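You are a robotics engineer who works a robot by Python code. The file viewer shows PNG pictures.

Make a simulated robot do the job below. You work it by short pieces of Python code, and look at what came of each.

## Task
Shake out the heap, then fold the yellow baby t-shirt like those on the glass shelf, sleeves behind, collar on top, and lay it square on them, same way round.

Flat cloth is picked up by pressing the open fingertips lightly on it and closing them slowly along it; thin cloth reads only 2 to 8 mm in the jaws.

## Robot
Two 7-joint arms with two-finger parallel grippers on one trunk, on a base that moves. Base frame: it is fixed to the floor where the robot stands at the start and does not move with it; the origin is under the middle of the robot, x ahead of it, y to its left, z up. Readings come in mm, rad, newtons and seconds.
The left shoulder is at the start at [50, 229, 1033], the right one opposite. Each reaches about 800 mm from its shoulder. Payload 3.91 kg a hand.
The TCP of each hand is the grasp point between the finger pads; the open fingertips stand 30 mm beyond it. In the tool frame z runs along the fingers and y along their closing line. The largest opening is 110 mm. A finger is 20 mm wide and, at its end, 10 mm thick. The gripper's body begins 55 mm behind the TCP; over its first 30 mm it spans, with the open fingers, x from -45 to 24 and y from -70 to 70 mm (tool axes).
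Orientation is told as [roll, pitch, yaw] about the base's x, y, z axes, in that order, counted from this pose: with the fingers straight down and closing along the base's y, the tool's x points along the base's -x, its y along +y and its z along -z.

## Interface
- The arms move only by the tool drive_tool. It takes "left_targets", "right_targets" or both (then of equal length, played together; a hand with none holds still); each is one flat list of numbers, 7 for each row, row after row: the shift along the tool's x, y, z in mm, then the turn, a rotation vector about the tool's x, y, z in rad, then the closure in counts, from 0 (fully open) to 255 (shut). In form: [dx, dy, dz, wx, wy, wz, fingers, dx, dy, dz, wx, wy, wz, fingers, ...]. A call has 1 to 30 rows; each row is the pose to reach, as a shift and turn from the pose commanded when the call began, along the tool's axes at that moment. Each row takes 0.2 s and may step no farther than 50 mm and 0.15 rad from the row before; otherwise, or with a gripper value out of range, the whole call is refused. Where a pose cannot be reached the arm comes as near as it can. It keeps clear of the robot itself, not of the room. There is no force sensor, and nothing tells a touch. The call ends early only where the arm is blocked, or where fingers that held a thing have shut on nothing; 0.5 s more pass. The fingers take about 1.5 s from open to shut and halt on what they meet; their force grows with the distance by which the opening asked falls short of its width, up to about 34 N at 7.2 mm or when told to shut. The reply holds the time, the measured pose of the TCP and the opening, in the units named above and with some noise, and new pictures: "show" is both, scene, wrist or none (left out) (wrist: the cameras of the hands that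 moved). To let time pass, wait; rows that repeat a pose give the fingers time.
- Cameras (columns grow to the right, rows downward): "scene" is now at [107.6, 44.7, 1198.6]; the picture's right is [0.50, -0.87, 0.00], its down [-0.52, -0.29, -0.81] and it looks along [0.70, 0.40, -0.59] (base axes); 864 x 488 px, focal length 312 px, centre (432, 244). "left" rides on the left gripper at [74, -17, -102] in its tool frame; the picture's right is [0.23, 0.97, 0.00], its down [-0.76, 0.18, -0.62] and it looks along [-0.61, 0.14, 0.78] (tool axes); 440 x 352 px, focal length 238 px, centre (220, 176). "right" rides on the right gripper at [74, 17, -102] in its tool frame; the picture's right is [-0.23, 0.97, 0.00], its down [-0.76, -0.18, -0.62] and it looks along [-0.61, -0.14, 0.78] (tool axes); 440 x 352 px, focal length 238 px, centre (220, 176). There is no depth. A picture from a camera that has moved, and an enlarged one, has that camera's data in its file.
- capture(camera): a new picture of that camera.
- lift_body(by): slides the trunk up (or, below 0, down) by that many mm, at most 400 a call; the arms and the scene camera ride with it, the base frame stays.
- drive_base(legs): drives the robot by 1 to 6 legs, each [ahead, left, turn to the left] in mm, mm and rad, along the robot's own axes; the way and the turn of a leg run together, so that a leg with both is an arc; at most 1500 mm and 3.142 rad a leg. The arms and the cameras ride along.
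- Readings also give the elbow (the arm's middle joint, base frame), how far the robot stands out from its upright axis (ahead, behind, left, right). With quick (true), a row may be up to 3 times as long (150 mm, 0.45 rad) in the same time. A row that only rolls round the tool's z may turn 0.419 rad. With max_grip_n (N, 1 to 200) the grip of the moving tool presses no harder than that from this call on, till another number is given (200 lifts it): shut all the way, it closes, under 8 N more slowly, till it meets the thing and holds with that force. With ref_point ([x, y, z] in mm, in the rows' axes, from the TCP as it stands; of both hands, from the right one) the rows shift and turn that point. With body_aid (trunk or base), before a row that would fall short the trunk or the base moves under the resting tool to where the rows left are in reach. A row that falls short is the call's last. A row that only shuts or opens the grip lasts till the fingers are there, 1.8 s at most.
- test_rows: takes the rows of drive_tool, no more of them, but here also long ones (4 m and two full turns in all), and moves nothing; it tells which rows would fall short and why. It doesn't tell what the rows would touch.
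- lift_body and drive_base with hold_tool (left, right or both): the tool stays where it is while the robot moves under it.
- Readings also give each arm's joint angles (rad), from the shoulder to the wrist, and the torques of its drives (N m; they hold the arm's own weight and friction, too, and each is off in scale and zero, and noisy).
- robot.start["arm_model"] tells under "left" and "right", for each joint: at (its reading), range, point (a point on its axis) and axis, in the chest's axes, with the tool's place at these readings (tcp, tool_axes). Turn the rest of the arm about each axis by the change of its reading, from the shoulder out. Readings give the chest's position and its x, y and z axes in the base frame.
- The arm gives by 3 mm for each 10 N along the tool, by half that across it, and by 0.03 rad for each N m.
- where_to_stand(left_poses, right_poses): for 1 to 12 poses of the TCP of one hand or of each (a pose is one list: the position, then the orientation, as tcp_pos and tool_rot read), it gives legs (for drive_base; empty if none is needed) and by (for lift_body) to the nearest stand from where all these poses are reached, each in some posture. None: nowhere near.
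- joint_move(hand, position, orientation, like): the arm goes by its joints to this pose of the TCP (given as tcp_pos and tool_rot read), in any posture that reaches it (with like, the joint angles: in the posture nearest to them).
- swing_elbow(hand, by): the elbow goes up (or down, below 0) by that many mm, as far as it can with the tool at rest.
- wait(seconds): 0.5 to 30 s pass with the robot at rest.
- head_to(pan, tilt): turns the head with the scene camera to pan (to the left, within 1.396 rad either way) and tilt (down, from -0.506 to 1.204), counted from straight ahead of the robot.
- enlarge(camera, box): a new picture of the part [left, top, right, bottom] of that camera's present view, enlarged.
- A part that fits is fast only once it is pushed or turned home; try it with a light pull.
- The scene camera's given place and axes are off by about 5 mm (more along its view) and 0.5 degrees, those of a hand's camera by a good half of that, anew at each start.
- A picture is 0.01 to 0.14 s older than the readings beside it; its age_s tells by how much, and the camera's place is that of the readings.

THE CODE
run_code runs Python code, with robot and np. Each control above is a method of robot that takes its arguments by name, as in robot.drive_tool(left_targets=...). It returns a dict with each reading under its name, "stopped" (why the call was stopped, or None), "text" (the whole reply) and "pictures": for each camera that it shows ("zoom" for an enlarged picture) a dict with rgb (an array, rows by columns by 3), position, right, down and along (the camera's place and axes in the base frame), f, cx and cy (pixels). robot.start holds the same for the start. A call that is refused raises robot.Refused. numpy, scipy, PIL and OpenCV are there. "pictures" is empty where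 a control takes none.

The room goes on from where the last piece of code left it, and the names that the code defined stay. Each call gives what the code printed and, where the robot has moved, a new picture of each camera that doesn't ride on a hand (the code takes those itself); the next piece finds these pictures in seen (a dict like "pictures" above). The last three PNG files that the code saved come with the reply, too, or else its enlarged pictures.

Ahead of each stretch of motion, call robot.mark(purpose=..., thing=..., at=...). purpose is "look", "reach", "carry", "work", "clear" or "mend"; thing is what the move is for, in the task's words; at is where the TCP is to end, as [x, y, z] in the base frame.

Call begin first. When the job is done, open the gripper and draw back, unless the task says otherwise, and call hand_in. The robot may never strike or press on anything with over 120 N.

Request:
begin()

```text
The code runs in /workdir/runs/start0.
time_s: 0.0
left_tcp_pos: [305.7, 391.3, 1020.4]
left_tool_rot: [0.005, 0.0, 0.007]
left_width: 110.0
left_joint angles: [0.26, 1.953, 0.129, 2.051, 2.087, -1.737, 0.504]
left_joint torques: [5.18, 8.92, 5.23, -3.36, -0.02, -0.07, -0.06]
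left_elbow: [39.2, 516.2, 1151.9]
right_tcp_pos: [417.5, 33.8, 1049.4]
right_tool_rot: [0.002, 0.002, -0.009]
right_width: 110.0
right_joint angles: [1.986, 0.112, -1.438, 1.375, -1.187, 1.812, -1.794]
right_joint torques: [11.83, 1.49, 4.94, -1.89, 0.04, 0.02, -0.08]
right_elbow: [333.1, -243.9, 1160.0]
trunk travel left (down, up): [-253.0, 250.0]
robot x, y, heading: [-2.2, -0.4, 0.003]
stands out: [460.0, 300.0, 590.0, 300.0]
chest position: [0.2, 0.0, 1032.8]
chest axes: [[1.0, 0.0, 0.0], [0.0, 1.0, 0.0], [0.0, 0.0, 1.0]]
head pan, tilt: [0.518, 0.635]
at 0 s; pictures: scene
```

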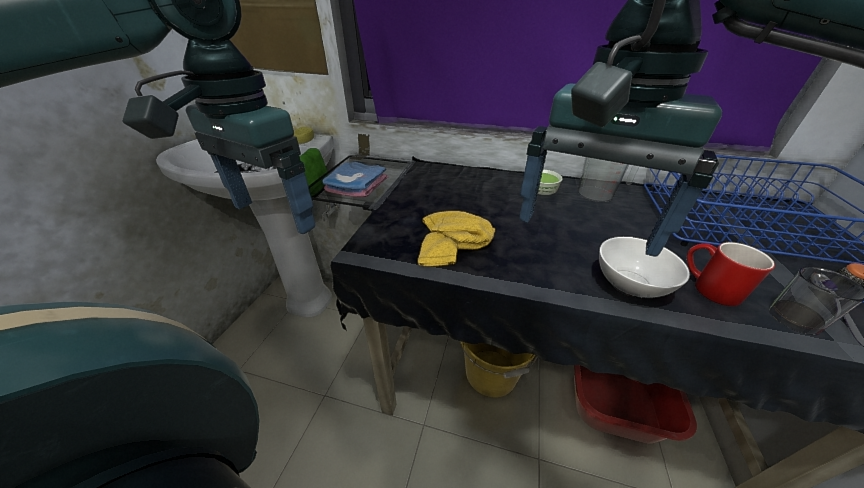

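```python
import numpy as np, json
from PIL import Image
print({k:v for k,v in robot.start.items() if k not in ('pictures',)})
p=robot.start['pictures']['scene']; print({k:v for k,v in p.items() if k!='rgb'})
def save(r,name,cam=None):
    pics=r['pictures'] if 'pictures' in r else r
    k=cam or list(pics)[0]
    Image.fromarray(pics[k]['rgb']).save(name); return pics[k]
z1=save(robot.enlarge(camera='scene',box=[290,130,434,230]),'z1.png')
z2=save(robot.enlarge(camera='scene',box=[390,185,534,285]),'z2.png')
l=save(robot.capture(camera='left'),'l.png')
```

```text
{'stopped': None, 'text': 'time_s: 0.0\nleft_tcp_pos: [305.7, 391.3, 1020.4]\nleft_tool_rot: [0.005, 0.0, 0.007]\nleft_width: 110.0\nleft_joint angles: [0.26, 1.953, 0.129, 2.051, 2.087, -1.737, 0.504]\nleft_joint torques: [5.18, 8.92, 5.23, -3.36, -0.02, -0.07, -0.06]\nleft_elbow: [39.2, 516.2, 1151.9]\nright_tcp_pos: [417.5, 33.8, 1049.4]\nright_tool_rot: [0.002, 0.002, -0.009]\nright_width: 110.0\nright_joint angles: [1.986, 0.112, -1.438, 1.375, -1.187, 1.812, -1.794]\nright_joint torques: [11.83, 1.49, 4.94, -1.89, 0.04, 0.02, -0.08]\nright_elbow: [333.1, -243.9, 1160.0]\ntrunk travel left (down, up): [-253.0, 250.0]\nrobot x, y, heading: [-2.2, -0.4, 0.003]\nstands out: [460.0, 300.0, 590.0, 300.0]\nchest position: [0.2, 0.0, 1032.8]\nchest axes: [[1.0, 0.0, 0.0], [0.0, 1.0, 0.0], [0.0, 0.0, 1.0]]\nhead pan, tilt: [0.518, 0.635]', 'time_s': 0.0, 'left_tcp_pos': [305.7, 391.3, 1020.4], 'left_tool_rot': [0.005, 0.0, 0.007], 'left_width': 110.0, 'left_joint angles': [0.26, 1.953, 0.129, 2.051, 2.087, -1.737, 0.504], 'left_joint torques': [5.18, 8.92, 5.23, -3.36, -0.02, -0.07, -0.06], 'left_elbow': [39.2, 516.2, 1151.9], 'right_tcp_pos': [417.5, 33.8, 1049.4], 'right_tool_rot': [0.002, 0.002, -0.009], 'right_width':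 110.0, 'right_joint angles': [1.986, 0.112, -1.438, 1.375, -1.187, 1.812, -1.794], 'right_joint torques': [11.83, 1.49, 4.94, -1.89, 0.04, 0.02, -0.08], 'right_elbow': [333.1, -243.9, 1160.0], 'trunk travel left (down, up)': [-253.0, 250.0], 'robot x, y, heading': [-2.2, -0.4, 0.003], 'stands out': [460.0, 300.0, 590.0, 300.0], 'chest position': [0.2, 0.0, 1032.8], 'chest axes': [[1.0, 0.0, 0.0], [0.0, 1.0, 0.0], [0.0, 0.0, 1.0]], 'head pan, tilt': [0.518, 0.635], 'arm_model': {'left': {'at': [0.25953, 1.95372, 0.12968, 2.05076, 2.08706, -1.73608, 0.50475], 'range': [[-1.15192, 2.96706], [-0.40143, 2.56563], [-2.56563, 2.56563], [0.03491, 2.51327], [-2.86234, 2.86234], [-2.00713, 2.00713], [-3.00197, 3.00197]], 'point': [[50.0, 164.6, 0.0], [50.0, 229.0, 0.0], [41.1, 315.3, 33.6], [38.8, 515.6, 119.3], [128.9, 486.4, 144.7], [305.8, 390.2, 177.7], [305.8, 390.5, 122.7]], 'axis': [[0.0, -1.0, 0.0], [0.9665, 0.0, 0.2566], [0.0959, -0.9276, -0.3611], [0.3611, 0.3705, -0.8558], [-0.867, 0.4712, -0.1619], [-0.4768, -0.879, -0.0049], [0.0, -0.0056, 1.0]], 'slides': [False, False, False, False, False, False, False], 'tcp': [305.8, 391.3, -12.3], 'tool_axes': [[-1.0, -0.0077, 0.0], [-0.0077, 1.0, 0.0056], [0.0, 0.0056, -1.0]]}, 'right': {'at': [1.98584, 0.11205, -1.43885, 1.37514, -1.18735, 1.81165, -1.79437], 'range': [[-1.15192, 2.96706], [-0.40143, 2.56563], [-2.56563, 2.56563], [0.03491, 2.51327], [-2.86234, 2.86234], [-2.00713, 2.00713], [-3.00197, 3.00197]], 'point': [[50.0, -164.6, 0.0], [50.0, -229.0, 0.0], [134.6, -239.4, 37.3], [332.9, -244.0, 127.5], [372.0, -159.3, 157.8], [417.8, 33.4, 206.7], [417.7, 33.5, 151.7]], 'axis': [[0.0, -1.0, 0.0], [0.4032, 0.0, -0.9151], [0.9094, -0.1118, 0.4007], [-0.4132, -0.1308, 0.9012], [0.2242, 0.9446, 0.2399], [-0.9731, 0.2304, 0.0024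], [-0.002, 0.0018, -1.0]], 'slides': [False, False, False, False, False, False, False], 'tcp': [417.4, 33.7, 16.7], 'tool_axes': [[-1.0, 0.0089, 0.002], [0.0089, 1.0, 0.0018], [-0.002, 0.0018, -1.0]]}}}
{'position': array([ 107.6,   44.7, 1198.6]), 'right': array([ 0.4958, -0.8685,  0.    ]), 'down': array([-0.5152, -0.2941, -0.8051]), 'along': array([ 0.6992,  0.3991, -0.5932]), 'f': 312.3, 'cx': 432.0, 'cy': 244.0, 'age_s': 0.028}
at 0 s; pictures: z1.png, z2.png, l.png
```

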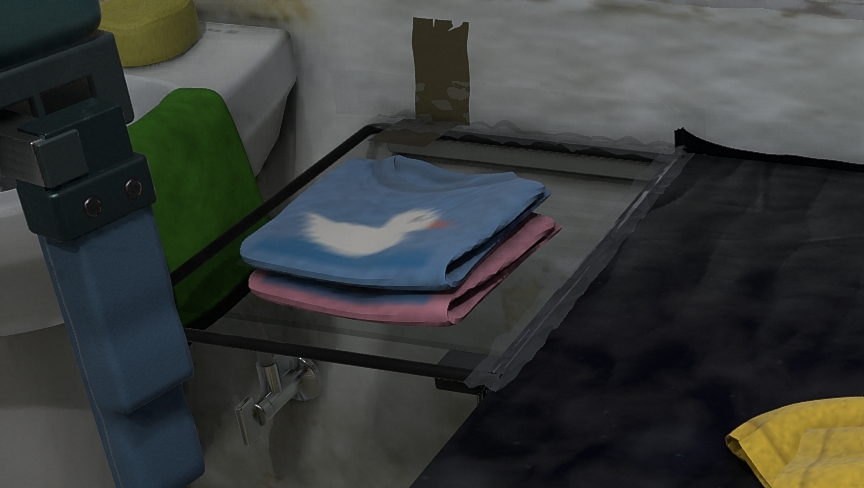

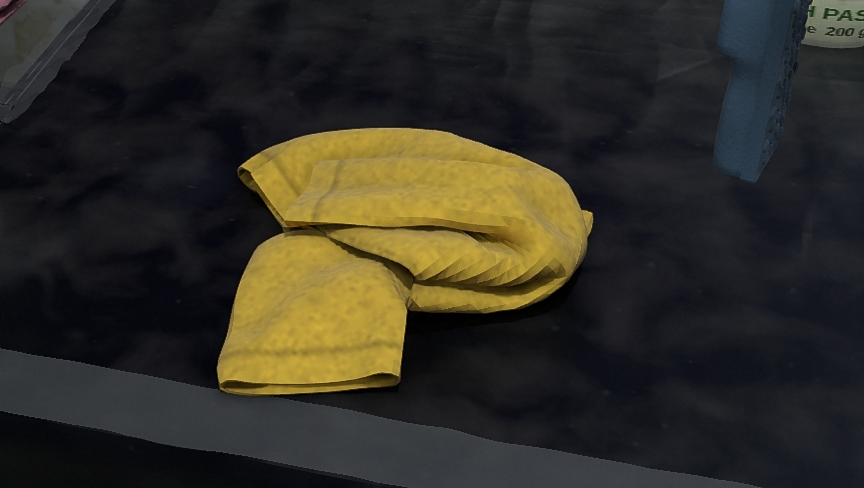

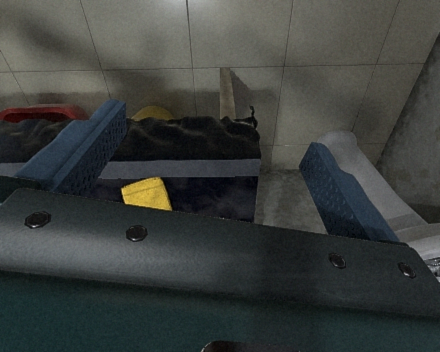

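```python
r=save(robot.capture(camera='right'),'r.png')
s=save(robot.capture(camera='scene'),'s.png')
for c in (l,r,s,z1,z2): print({k:v for k,v in c.items() if k!='rgb'}, c['rgb'].shape)
Image.fromarray(l['rgb']).resize((1320,1056),Image.BICUBIC).save('l.png')
Image.fromarray(r['rgb']).resize((1320,1056),Image.BICUBIC).save('r.png')
Image.fromarray(s['rgb']).resize((1728,976),Image.BICUBIC).save('s.png')
```

```text
{'position': array([ 232.6,  372.2, 1122.3]), 'right': array([-0.2354,  0.9719,  0.007 ]), 'down': array([0.7608, 0.1798, 0.6235]), 'along': array([ 0.6047,  0.1521, -0.7817]), 'f': 238.2, 'cx': 220.0, 'cy': 176.0, 'age_s': 0.043} (352, 440, 3)
{'position': array([ 343.9,   52.1, 1151.8]), 'right': array([0.2352, 0.972 , 0.0024]), 'down': array([ 0.7621, -0.1859,  0.6201]), 'along': array([ 0.6031, -0.144 , -0.7846]), 'f': 238.2, 'cx': 220.0, 'cy': 176.0, 'age_s': 0.033} (352, 440, 3)
{'position': array([ 107.6,   44.7, 1198.6]), 'right': array([ 0.4958, -0.8685,  0.    ]), 'down': array([-0.5152, -0.2941, -0.8051]), 'along': array([ 0.6992,  0.3991, -0.5932]), 'f': 312.3, 'cx': 432.0, 'cy': 244.0, 'age_s': 0.028} (488, 864, 3)
{'position': array([ 107.6,   44.7, 1198.6]), 'right': array([ 0.4958, -0.8685,  0.    ]), 'down': array([-0.5152, -0.2941, -0.8051]), 'along': array([ 0.6992,  0.3991, -0.5932]), 'f': 1524.3, 'cx': 773.6, 'cy': 556.3, 'age_s': 0.028} (488, 864, 3)
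{'position': array([ 107.6,   44.7, 1198.6]), 'right': array([ 0.4958, -0.8685,  0.    ]), 'down': array([-0.5152, -0.2941, -0.8051]), 'along': array([ 0.6992,  0.3991, -0.5932]), 'f': 1524.3, 'cx': 285.6, 'cy': 287.9, 'age_s': 0.028} (488, 864, 3)
at 0 s; pictures: l.png, r.png, s.png
```

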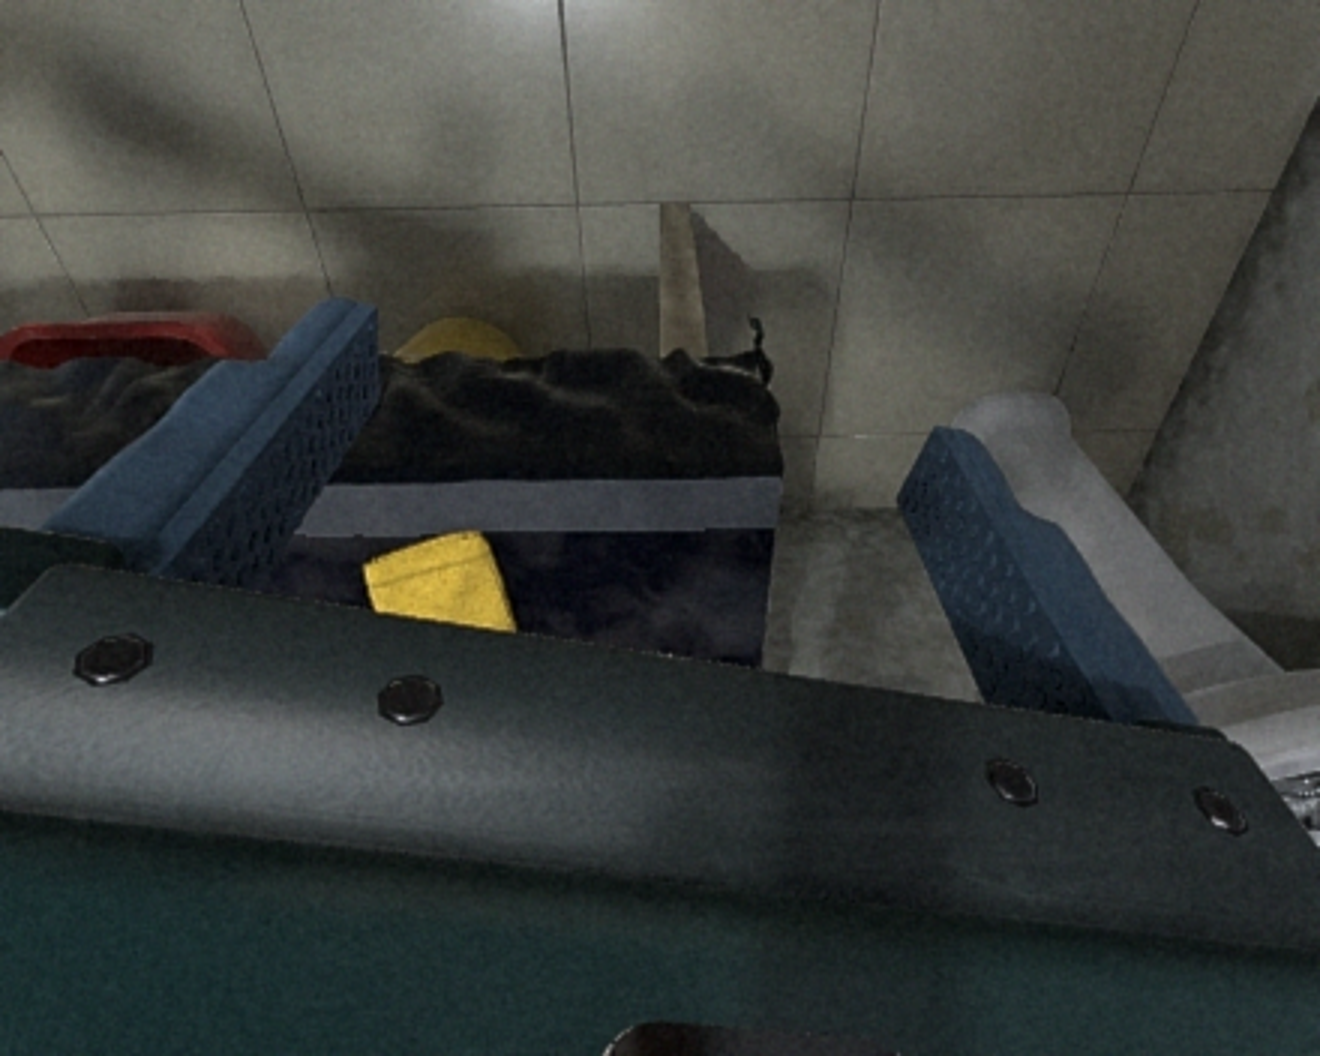

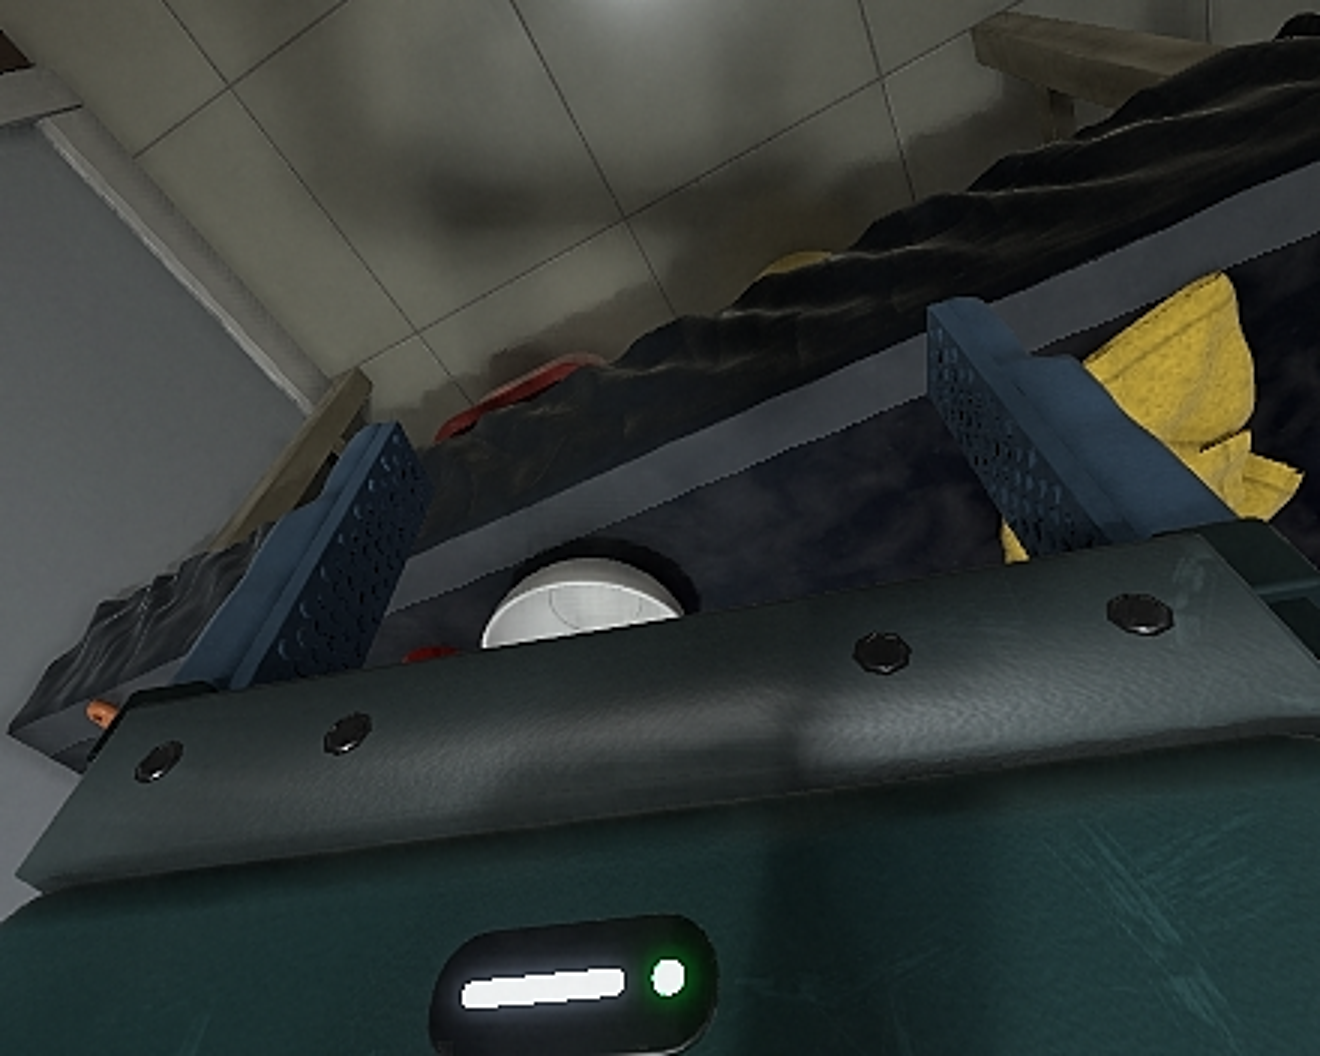

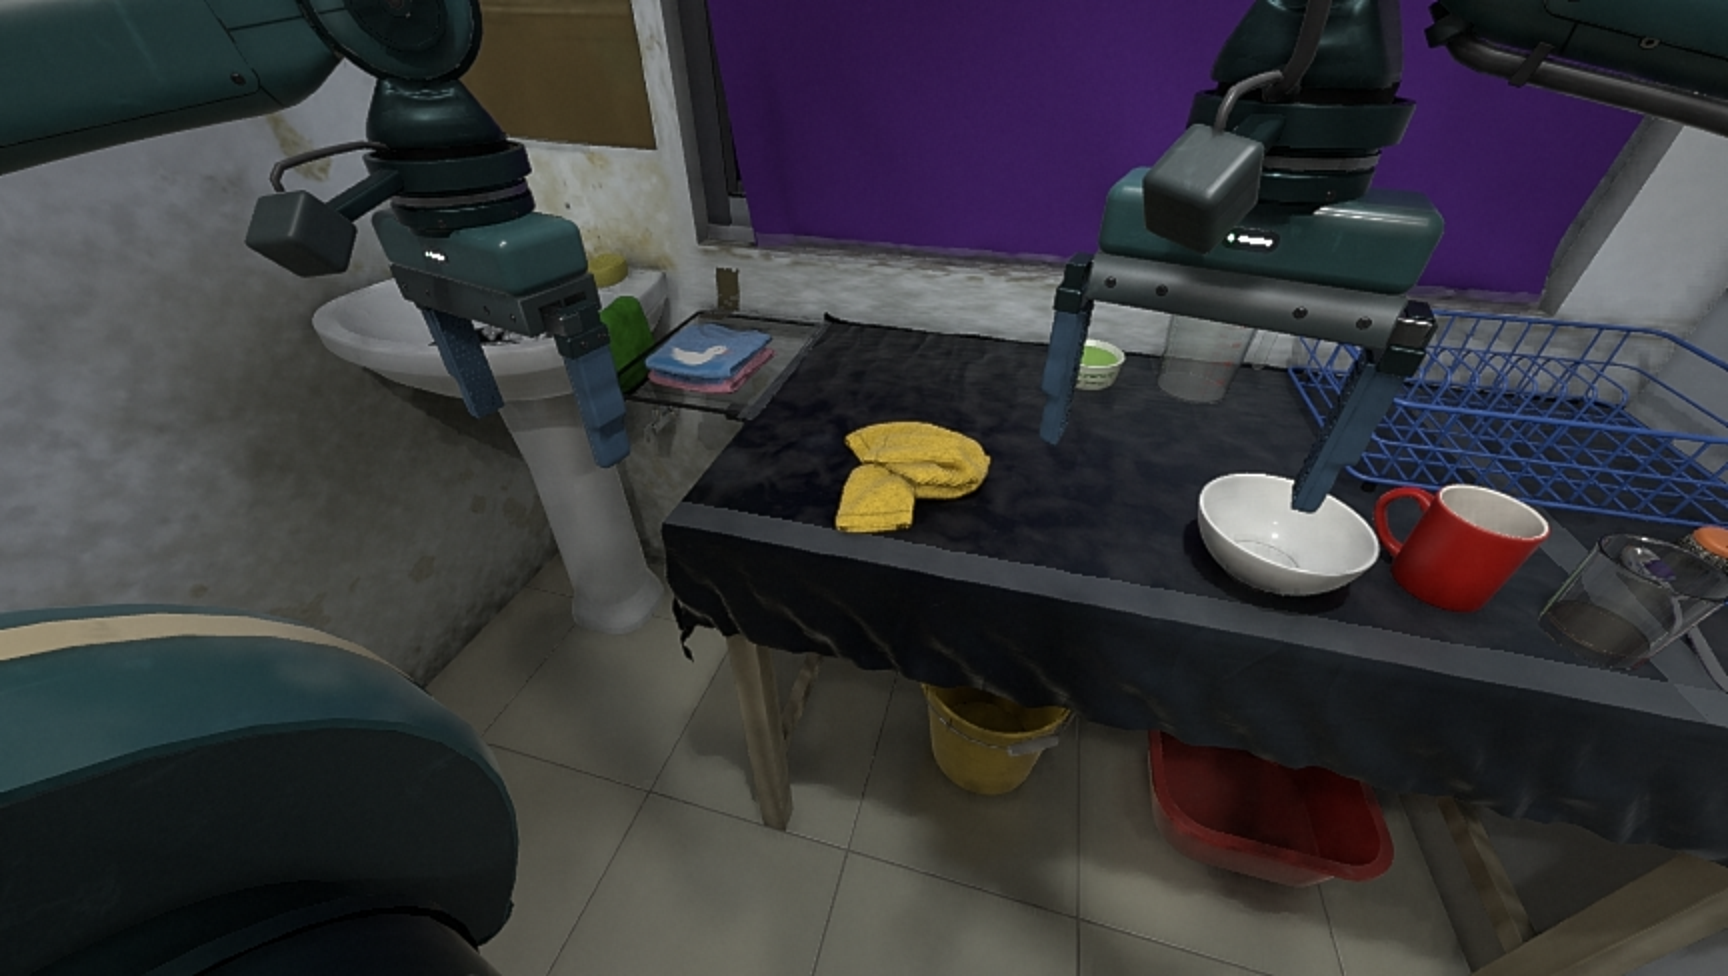

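```python
def ray(c,u,v):
    d=c['along']+c['right']*(u-c['cx'])/c['f']+c['down']*(v-c['cy'])/c['f']
    return np.array(c['position'],float),d/np.linalg.norm(d)
def tri(*obs):
    A=np.zeros((3,3));b=np.zeros(3)
    R=[ray(*o) for o in obs]
    for o,d in R:
        M=np.eye(3)-np.outer(d,d);A+=M;b+=M@o
    p=np.linalg.solve(A,b)
    return p.round(1),[round(float(np.linalg.norm(np.cross(p-o,d))),1) for o,d in R]
def onz(c,u,v,z):
    o,d=ray(c,u,v);return (o+d*(z-o[2])/d[2]).round(1)
def proj(c,p):
    q=np.array(p,float)-c['position'];w=q@c['along']
    return np.array([c['cx']+c['f']*(q@c['right'])/w,c['cy']+c['f']*(q@c['down'])/w])
print(tri((z2,219,390),(l,478/3,532/3),(r,1222/3,272/3)))
print(tri((z2,400,383),(l,364/3,567/3),(r,1084/3,362/3)))
print(tri((s,665/2,521/2),(l,782/3,478/3)))
print(tri((z2,238,172),(r,1302/3,474/3)))
```

```text
(array([548.5, 327.9, 753.7]), [3.2, 0.3, 3.0])
(array([585.4, 256.5, 761.9]), [2.2, 3.2, 4.4])
(array([466.8, 510. , 750. ]), [2.9, 2.9])
(array([714.7, 418.8, 748.7]), [4.1, 4.1])
at 0 s; pictures: none, as the robot has not moved
```

```python
import cv2
def topview(c,z,xr,yr,sc=2.0,grid=50,name=None):
    # image up = +x, left = +y
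    H=int((xr[1]-xr[0])*sc);W=int((yr[1]-yr[0])*sc)
    X=xr[1]-(np.arange(H)+.5)/sc;Y=yr[1]-(np.arange(W)+.5)/sc
    XX,YY=np.meshgrid(X,Y,indexing='ij')
    q=np.stack([XX,YY,np.full_like(XX,z)],-1)-c['position'];w=q@c['along']
    u=c['cx']+c['f']*(q@c['right'])/w-.5;v=c['cy']+c['f']*(q@c['down'])/w-.5
    u[w<=0]=-10
    im=cv2.remap(c['rgb'],u.astype('f4'),v.astype('f4'),cv2.INTER_CUBIC)
    im=(255*(im/255.)**0.75).astype('u1')
    if grid:
        ov=im.copy()
        for x in range(int(np.ceil(xr[0]/grid)*grid),int(xr[1]),grid):
            j=int((xr[1]-x)*sc);cv2.line(ov,(0,j),(W,j),(0,255,255),1);cv2.putText(im,str(x),(2,j-2),0,.45,(0,255,255),1);cv2.putText(ov,str(x),(2,j-2),0,.45,(0,255,255),1)
        for y in range(int(np.ceil(yr[0]/grid)*grid),int(yr[1]),grid):
            i=int((yr[1]-y)*sc);cv2.line(ov,(i,0),(i,H),(0,255,255),1);cv2.putText(im,str(y),(i+2,12),0,.45,(0,255,255),1);cv2.putText(ov,str(y),(i+2,12),0,.45,(0,255,255),1)
        im=cv2.addWeighted(im,.7,ov,.3,0)
    if name: Image.fromarray(im).save(name)
    return im
_=topview(s,750,(300,1300),(-400,1100),0.9,100,'t.png')
_=topview(z1,780,(600,1100),(550,1000),2,50,'t1.png')
_=topview(z2,760,(500,850),(150,500),2.5,50,'t2.png')
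```

```text
at 0 s; pictures: t.png, t1.png, t2.png
```

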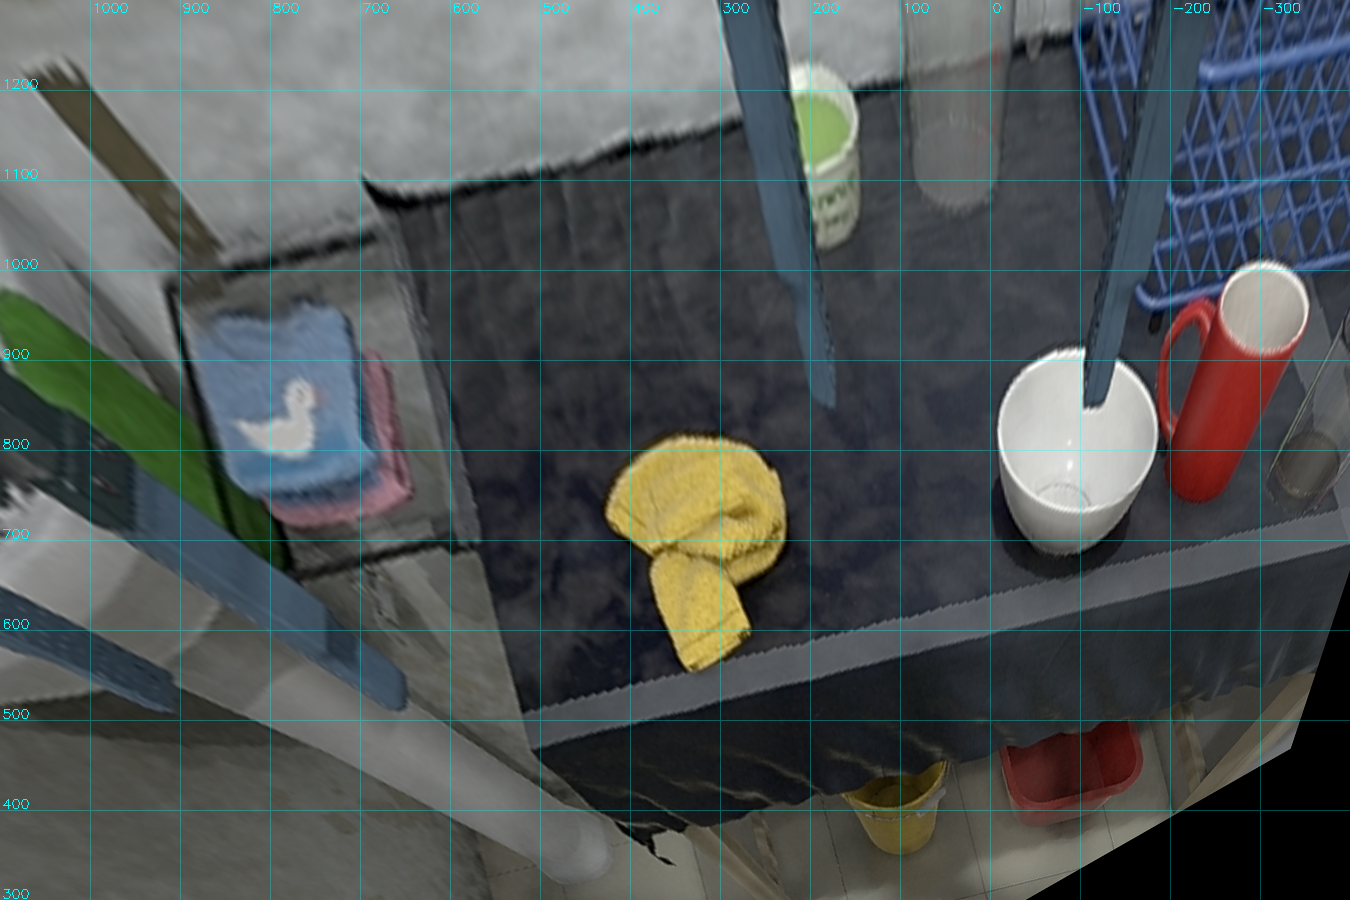

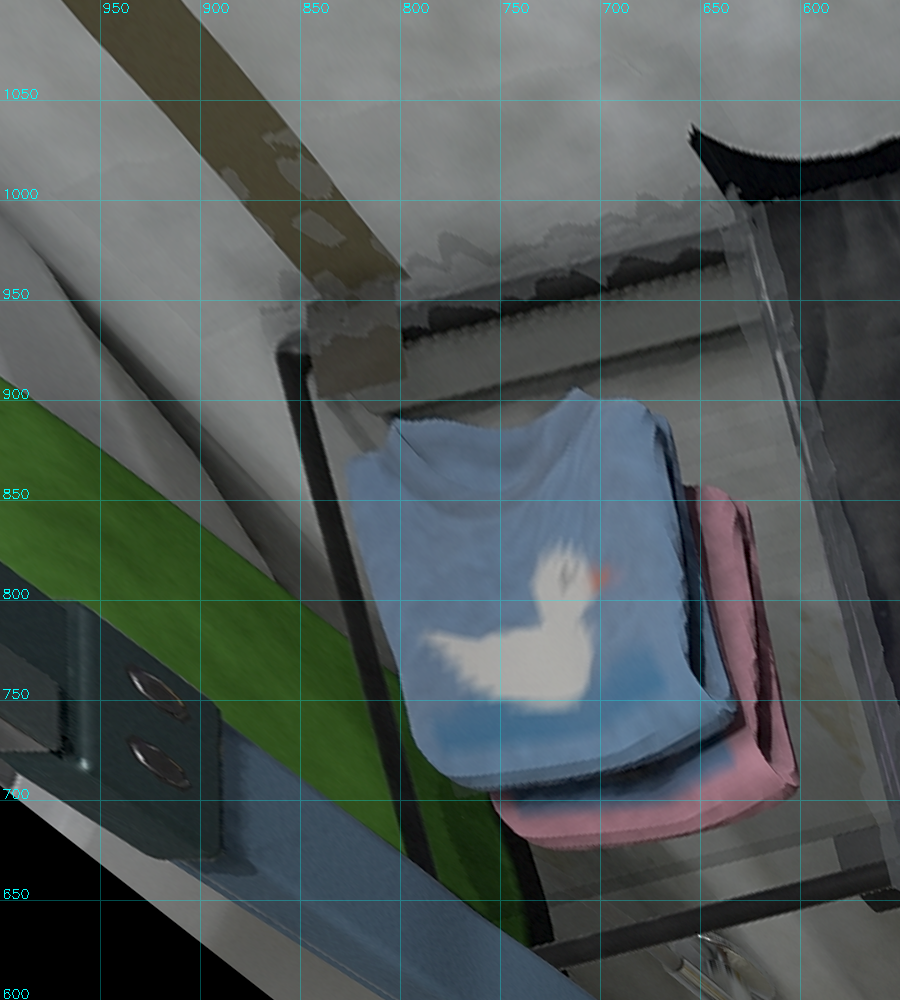

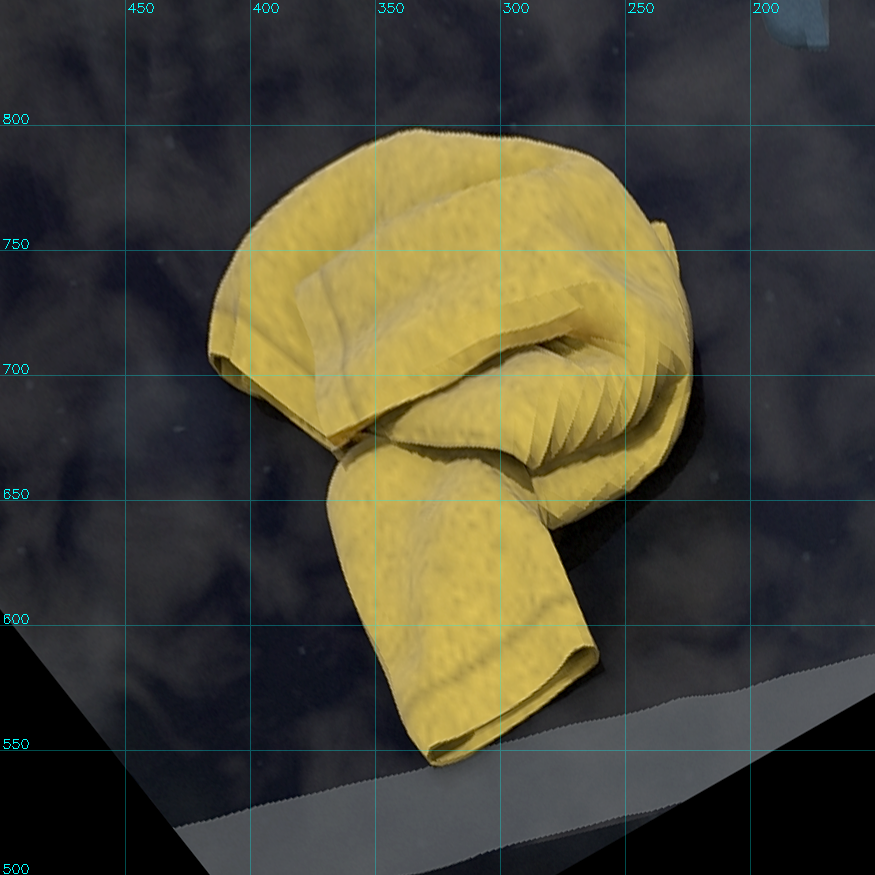

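```python
a=onz(s,665/2,521/2,750);b=onz(s,1727/2,722/2,750)
print(a,b)
TH=np.arctan2(b[0]-a[0],a[1]-b[1]);print(TH)
U=np.array([np.cos(TH),np.sin(TH),0]);V=np.array([-np.sin(TH),np.cos(TH),0]);Z=np.array([0,0,1.])
def uv(p): p=np.array(p,float);return np.array([p@U,p@V,p[2]]).round(1)
def xy(u,v,z): return u*U+v*V+z*Z
for n,(pu,pv,z) in dict(corner=(665,521,750),leg=(780,828,0),bucket=(985,792,0),redtub=(1260,870,0),ped=(610,632,0),wall1=(430,680,0),wall2=(555,545,0),backc=(828,325,750),shelfFR=(745,418,750),shelfFL=(620,398,750),shelfBL=(698,313,750),bowl=(1275,570,750),tub=(1090,388,750),sinkfront=(315,320,850)).items():
    print(n,uv(onz(s,pu/2,pv/2,z)))
AM=robot.start['arm_model']
P=np.array(AM['left']['point']);print(np.linalg.norm(P[3]-P[1]),np.linalg.norm(P[5]-P[3]))
z3=save(robot.enlarge(camera='scene',box=[410,200,506,270]),'z3.png')
z4=save(robot.enlarge(camera='scene',box=[315,155,395,205]),'z4.png')
```

```text
[470.3 510.6 750. ] [ 704.8 -412.   750. ]
0.24890230983690365
corner [581.6 379.  750. ]
leg [613.7 316.8   0. ]
bucket [783.7 -43.    0. ]
redtub [ 772.6 -527.8    0. ]
ped [939.8 894.1   0. ]
wall1 [ 706.9 1208.3    0. ]
wall2 [1179.5 1234.     0. ]
backc [1180.6  381.4  750. ]
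shelfFR [819.3 387.7 750. ]
shelfFL [824.3 593.9 750. ]
shelfBL [1171.2  645.3  750. ]
bowl [ 677.8 -265.9  750. ]
tub [1046.7  -88.4  750. ]
sinkfront [ 758.9 1038.9  850. ]
310.6404513259663 300.7070335060356
at 0 s; pictures: z3.png, z4.png
```

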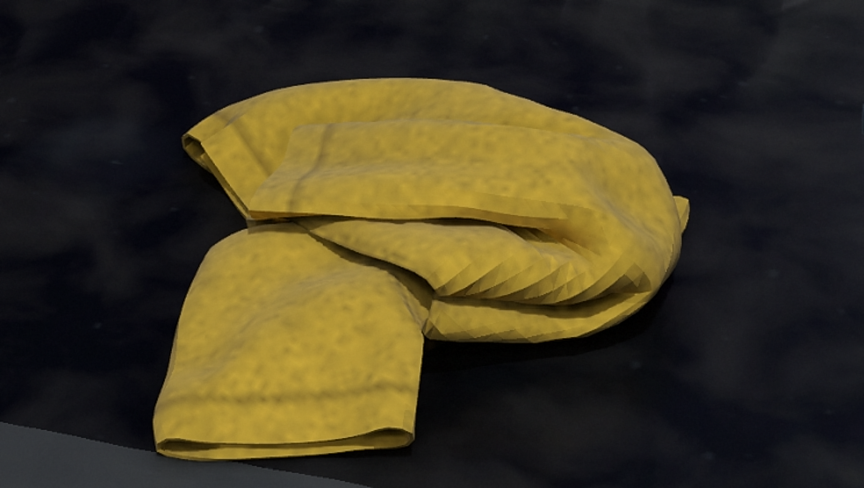

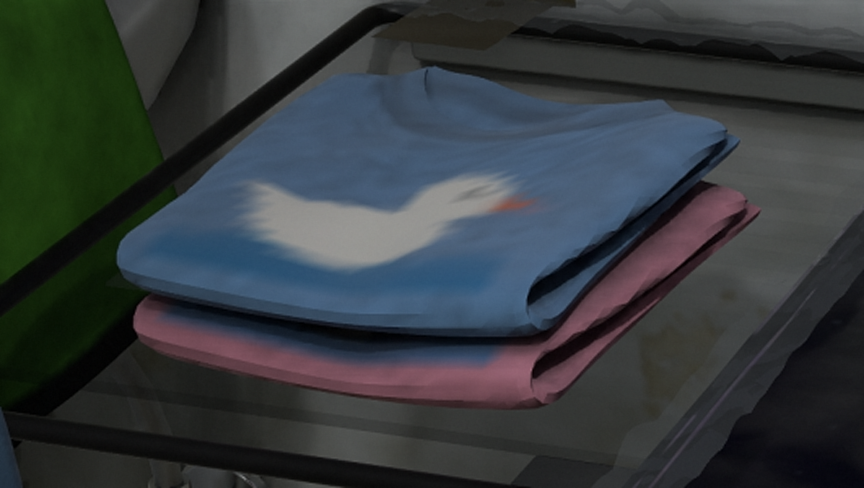

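```python
def R2(a): return np.array([[np.cos(a),-np.sin(a)],[np.sin(a),np.cos(a)]])
last=robot.start
def leg_to(u,v,h):
    x,y,h0=last['robot x, y, heading']
    d=xy(u,v,0)[:2]-[x,y];th=h-h0
    q=R2(-h0-th/2)@d/np.sinc(th/2/np.pi)
    return [float(q[0]),float(q[1]),float(th)]
lg=leg_to(262,120,TH);print(lg)
robot.mark(purpose='reach',thing='yellow baby t-shirt heap',at=xy(680,150,1049).tolist())
last=robot.drive_base(legs=[lg]);print(last['text'])
last=robot.head_to(pan=0.08,tilt=0.78);print(uv([*last['robot x, y, heading'][:2],0]))
```

```text
[248.16276803842385, 151.7286878673551, 0.24590230983690364]
time_s: 2.2
left_tcp_pos: [425.6, 633.5, 1020.4]
left_tool_rot: [0.005, 0.0, 0.255]
left_width: 110.0
left_joint angles: [0.26, 1.953, 0.129, 2.051, 2.087, -1.737, 0.504]
left_joint torques: [5.28, 9.16, 5.26, -3.3, -0.02, -0.09, -0.07]
left_elbow: [135.9, 689.1, 1151.9]
right_tcp_pos: [621.0, 314.0, 1049.1]
right_tool_rot: [0.002, 0.002, 0.238]
right_width: 110.0
right_joint angles: [1.986, 0.112, -1.438, 1.375, -1.187, 1.812, -1.794]
right_joint torques: [11.83, 1.94, 5.12, -1.86, 0.07, -0.03, -0.07]
right_elbow: [606.9, 24.0, 1160.1]
trunk travel left (down, up): [-253.0, 250.0]
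robot x, y, heading: [225.1, 176.3, 0.245]
stands out: [460.0, 300.0, 590.0, 300.0]
chest position: [224.8, 179.4, 1032.7]
chest axes: [[0.9697, 0.2444, -0.0001], [-0.2444, 0.9697, -0.0001], [0.0001, 0.0001, 1.0]]
head pan, tilt: [0.518, 0.635]
[262.1 115.7   0. ]
at 4 s; pictures: scene
```

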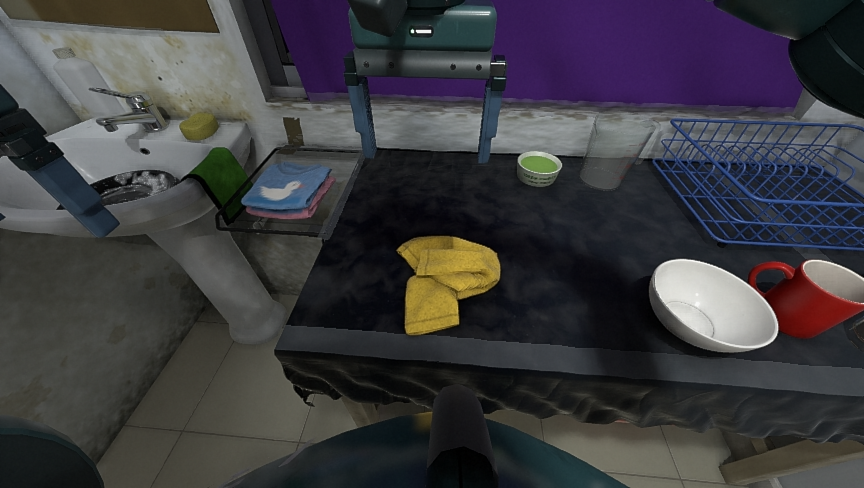

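```python
s2=seen['scene'];print({k:v for k,v in s2.items() if k!='rgb'}, uv(s2['position']))
z5=save(robot.enlarge(camera='scene',box=[370,225,530,345]),'z5.png')
z6=save(robot.enlarge(camera='scene',box=[225,150,355,235]),'z6.png')
def tv(c,z,ur,vr,sc=2.0,grid=50,name=None):
    Rm=np.array([U,V,Z]);c2=dict(c)
    for k in ('position','right','down','along'): c2[k]=Rm@np.array(c[k],float)
    return topview(c2,z,ur,vr,sc,grid,name)
r=save(robot.capture(camera='right'),'r.png')
Image.fromarray(r['rgb']).resize((1320,1056),Image.BICUBIC).save('r.png')
```

```text
{'position': array([ 333.1,  214.1, 1186. ]), 'right': array([ 0.3241, -0.946 ,  0.    ]), 'down': array([-0.6655, -0.228 , -0.7108]), 'along': array([ 0.6724,  0.2303, -0.7034]), 'f': 312.3, 'cx': 432.0, 'cy': 244.0, 'age_s': 0.036} [ 375.6  125.4 1186. ]
at 4 s; pictures: z5.png, z6.png, r.png
```

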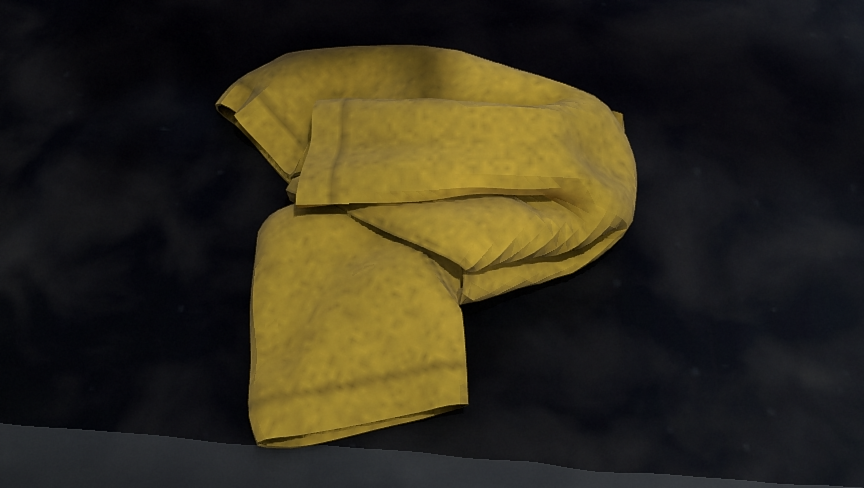

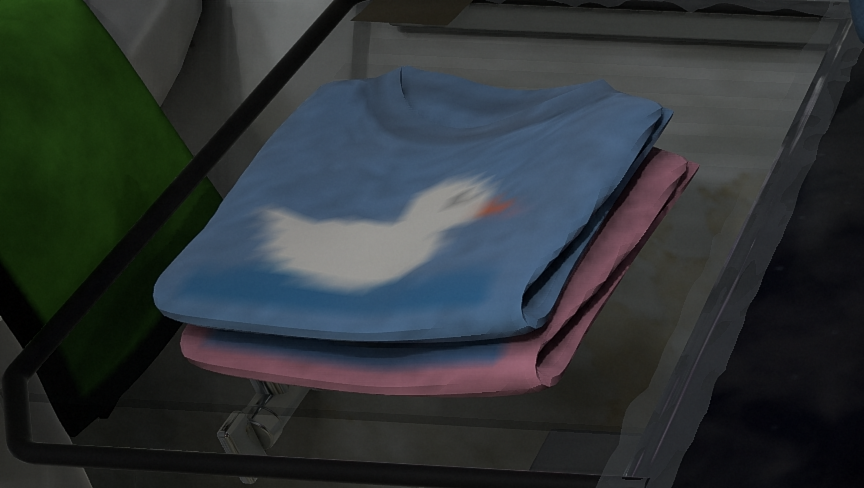

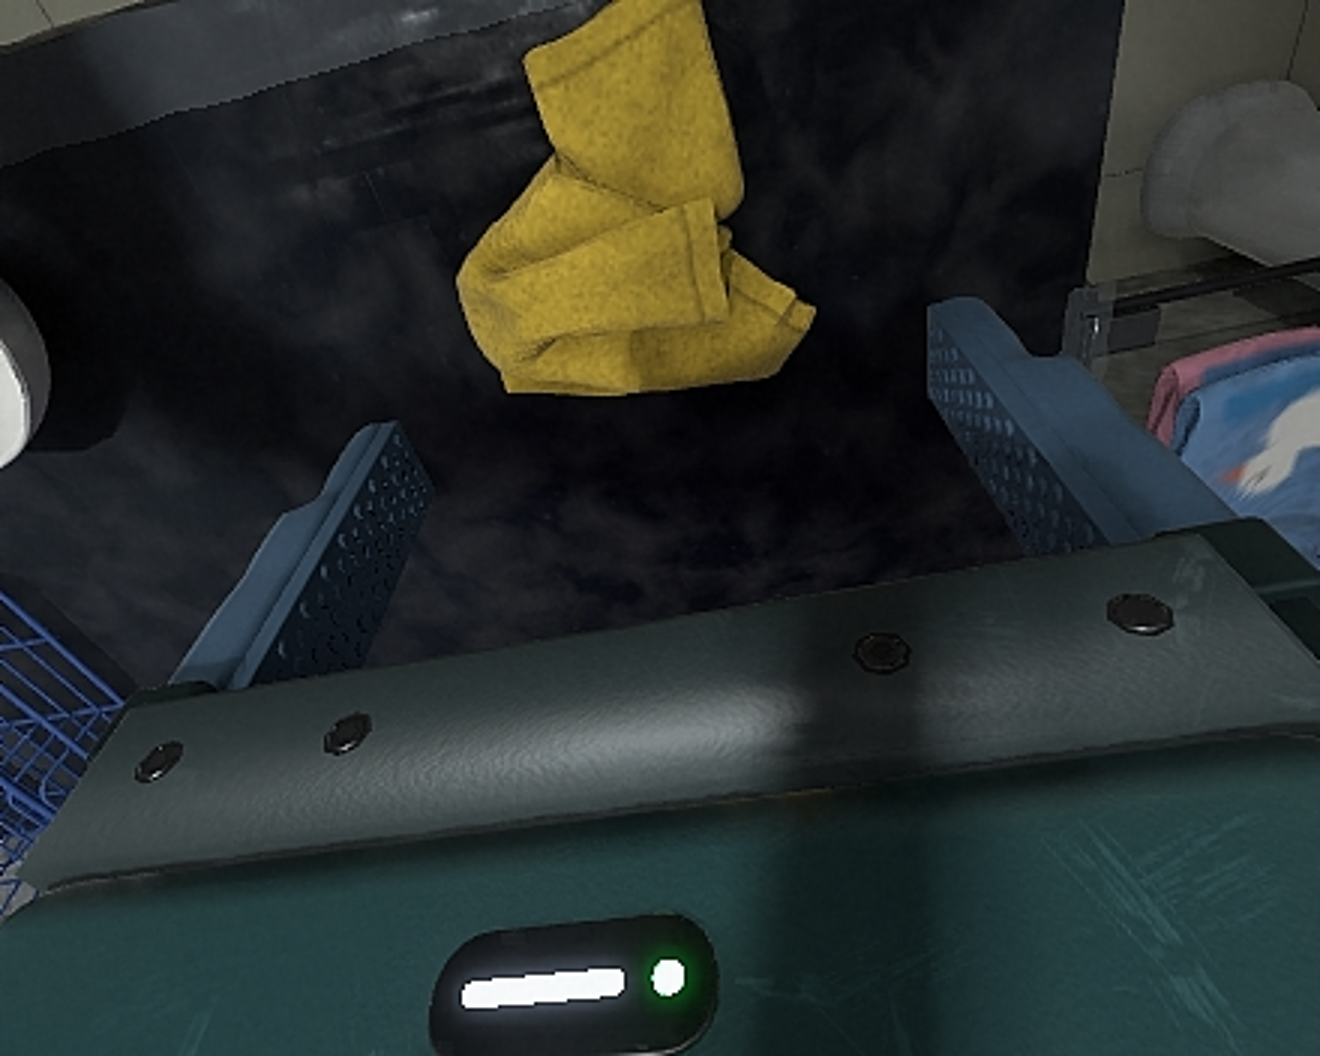

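```python
r1=robot.enlarge(camera='right',box=[140,0,300,140])['pictures']['zoom']
def bright(im,g=0.7): return (255*(im/255.)**g).astype('u1')
Image.fromarray(bright(r1['rgb'])[::-1,::-1]).resize((r1['rgb'].shape[1]*2,r1['rgb'].shape[0]*2),Image.BICUBIC).save('a.png');print(r1['rgb'].shape)
z7=robot.enlarge(camera='scene',box=[390,230,470,290])['pictures']['zoom']
Image.fromarray(bright(z7['rgb'])).save('b.png')
def T(*o):
    p,e=tri(*o);return uv(p),e
print('flap corner',T((z5,295,206),(r,712/3,198/3),(z3,247,213)))
print('flap far',T((z5,314,101),(r,728/3,318/3),(z3,296,127)))
print('left tip',T((z5,216,103),(r,816/3,309/3),(z3,182,138)))
print('sleeve R',T((z5,467,404),(r,524/3,54/3),(z3,414,434)))
print('sleeve L',T((z5,258,445),(z3,157,450)))
print('nub',T((z5,622,114),(r,505/3,391/3),(z3,688,199)))
print('collar L',T((z6,403,67),(z4,428,67)))
print('collar R',T((z6,604,79),(z4,664,100)))
print('blue FR',T((z6,672,111),(z4,739,139)))
print('pink FR',T((z6,699,167),(z4,760,207)))
print('beak',T((z6,515,204),(z4,538,204)))
print('tail',T((z6,258,209),(z4,243,182)))
print('pink near R',T((z6,545,388),(z4,540,406)))
print('shelf FR',T((z6,645,480),(z1,478,386)))
_=tv(z5,765,(580,900),(0,320),3,50,'c.png')
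```

```text
(352, 440, 3)
flap corner (array([695.6, 176.5, 794.1]), [0.4, 2.4, 2.0])
flap far (array([754.6, 174.5, 793.4]), [1.2, 3.5, 2.5])
left tip (array([770.7, 221.9, 771.1]), [1.0, 3.2, 2.5])
sleeve R (array([623.8, 105.4, 772.7]), [1.2, 0.6, 0.8])
sleeve L (array([608.8, 182.5, 760.3]), [1.0, 1.0])
nub (array([775.9,  38.5, 773.9]), [1.5, 2.0, 1.3])
collar L (array([1020.8,  536.1,  796.8]), [1.6, 1.6])
collar R (array([1022.3,  449.8,  794. ]), [1.0, 1.0])
blue FR (array([1004.1,  415.5,  791.4]), [0.9, 0.9])
pink FR (array([987.3, 402.5, 775.9]), [1.0, 1.0])
beak (array([922.7, 449. , 799.1]), [1.1, 1.1])
tail (array([911.9, 545.3, 799.3]), [1.7, 1.7])
pink near R (array([856. , 421.9, 766. ]), [0.8, 0.8])
shelf FR (array([833.9, 390.5, 741.2]), [7.5, 7.5])
at 4 s; pictures: a.png, b.png, c.png
```

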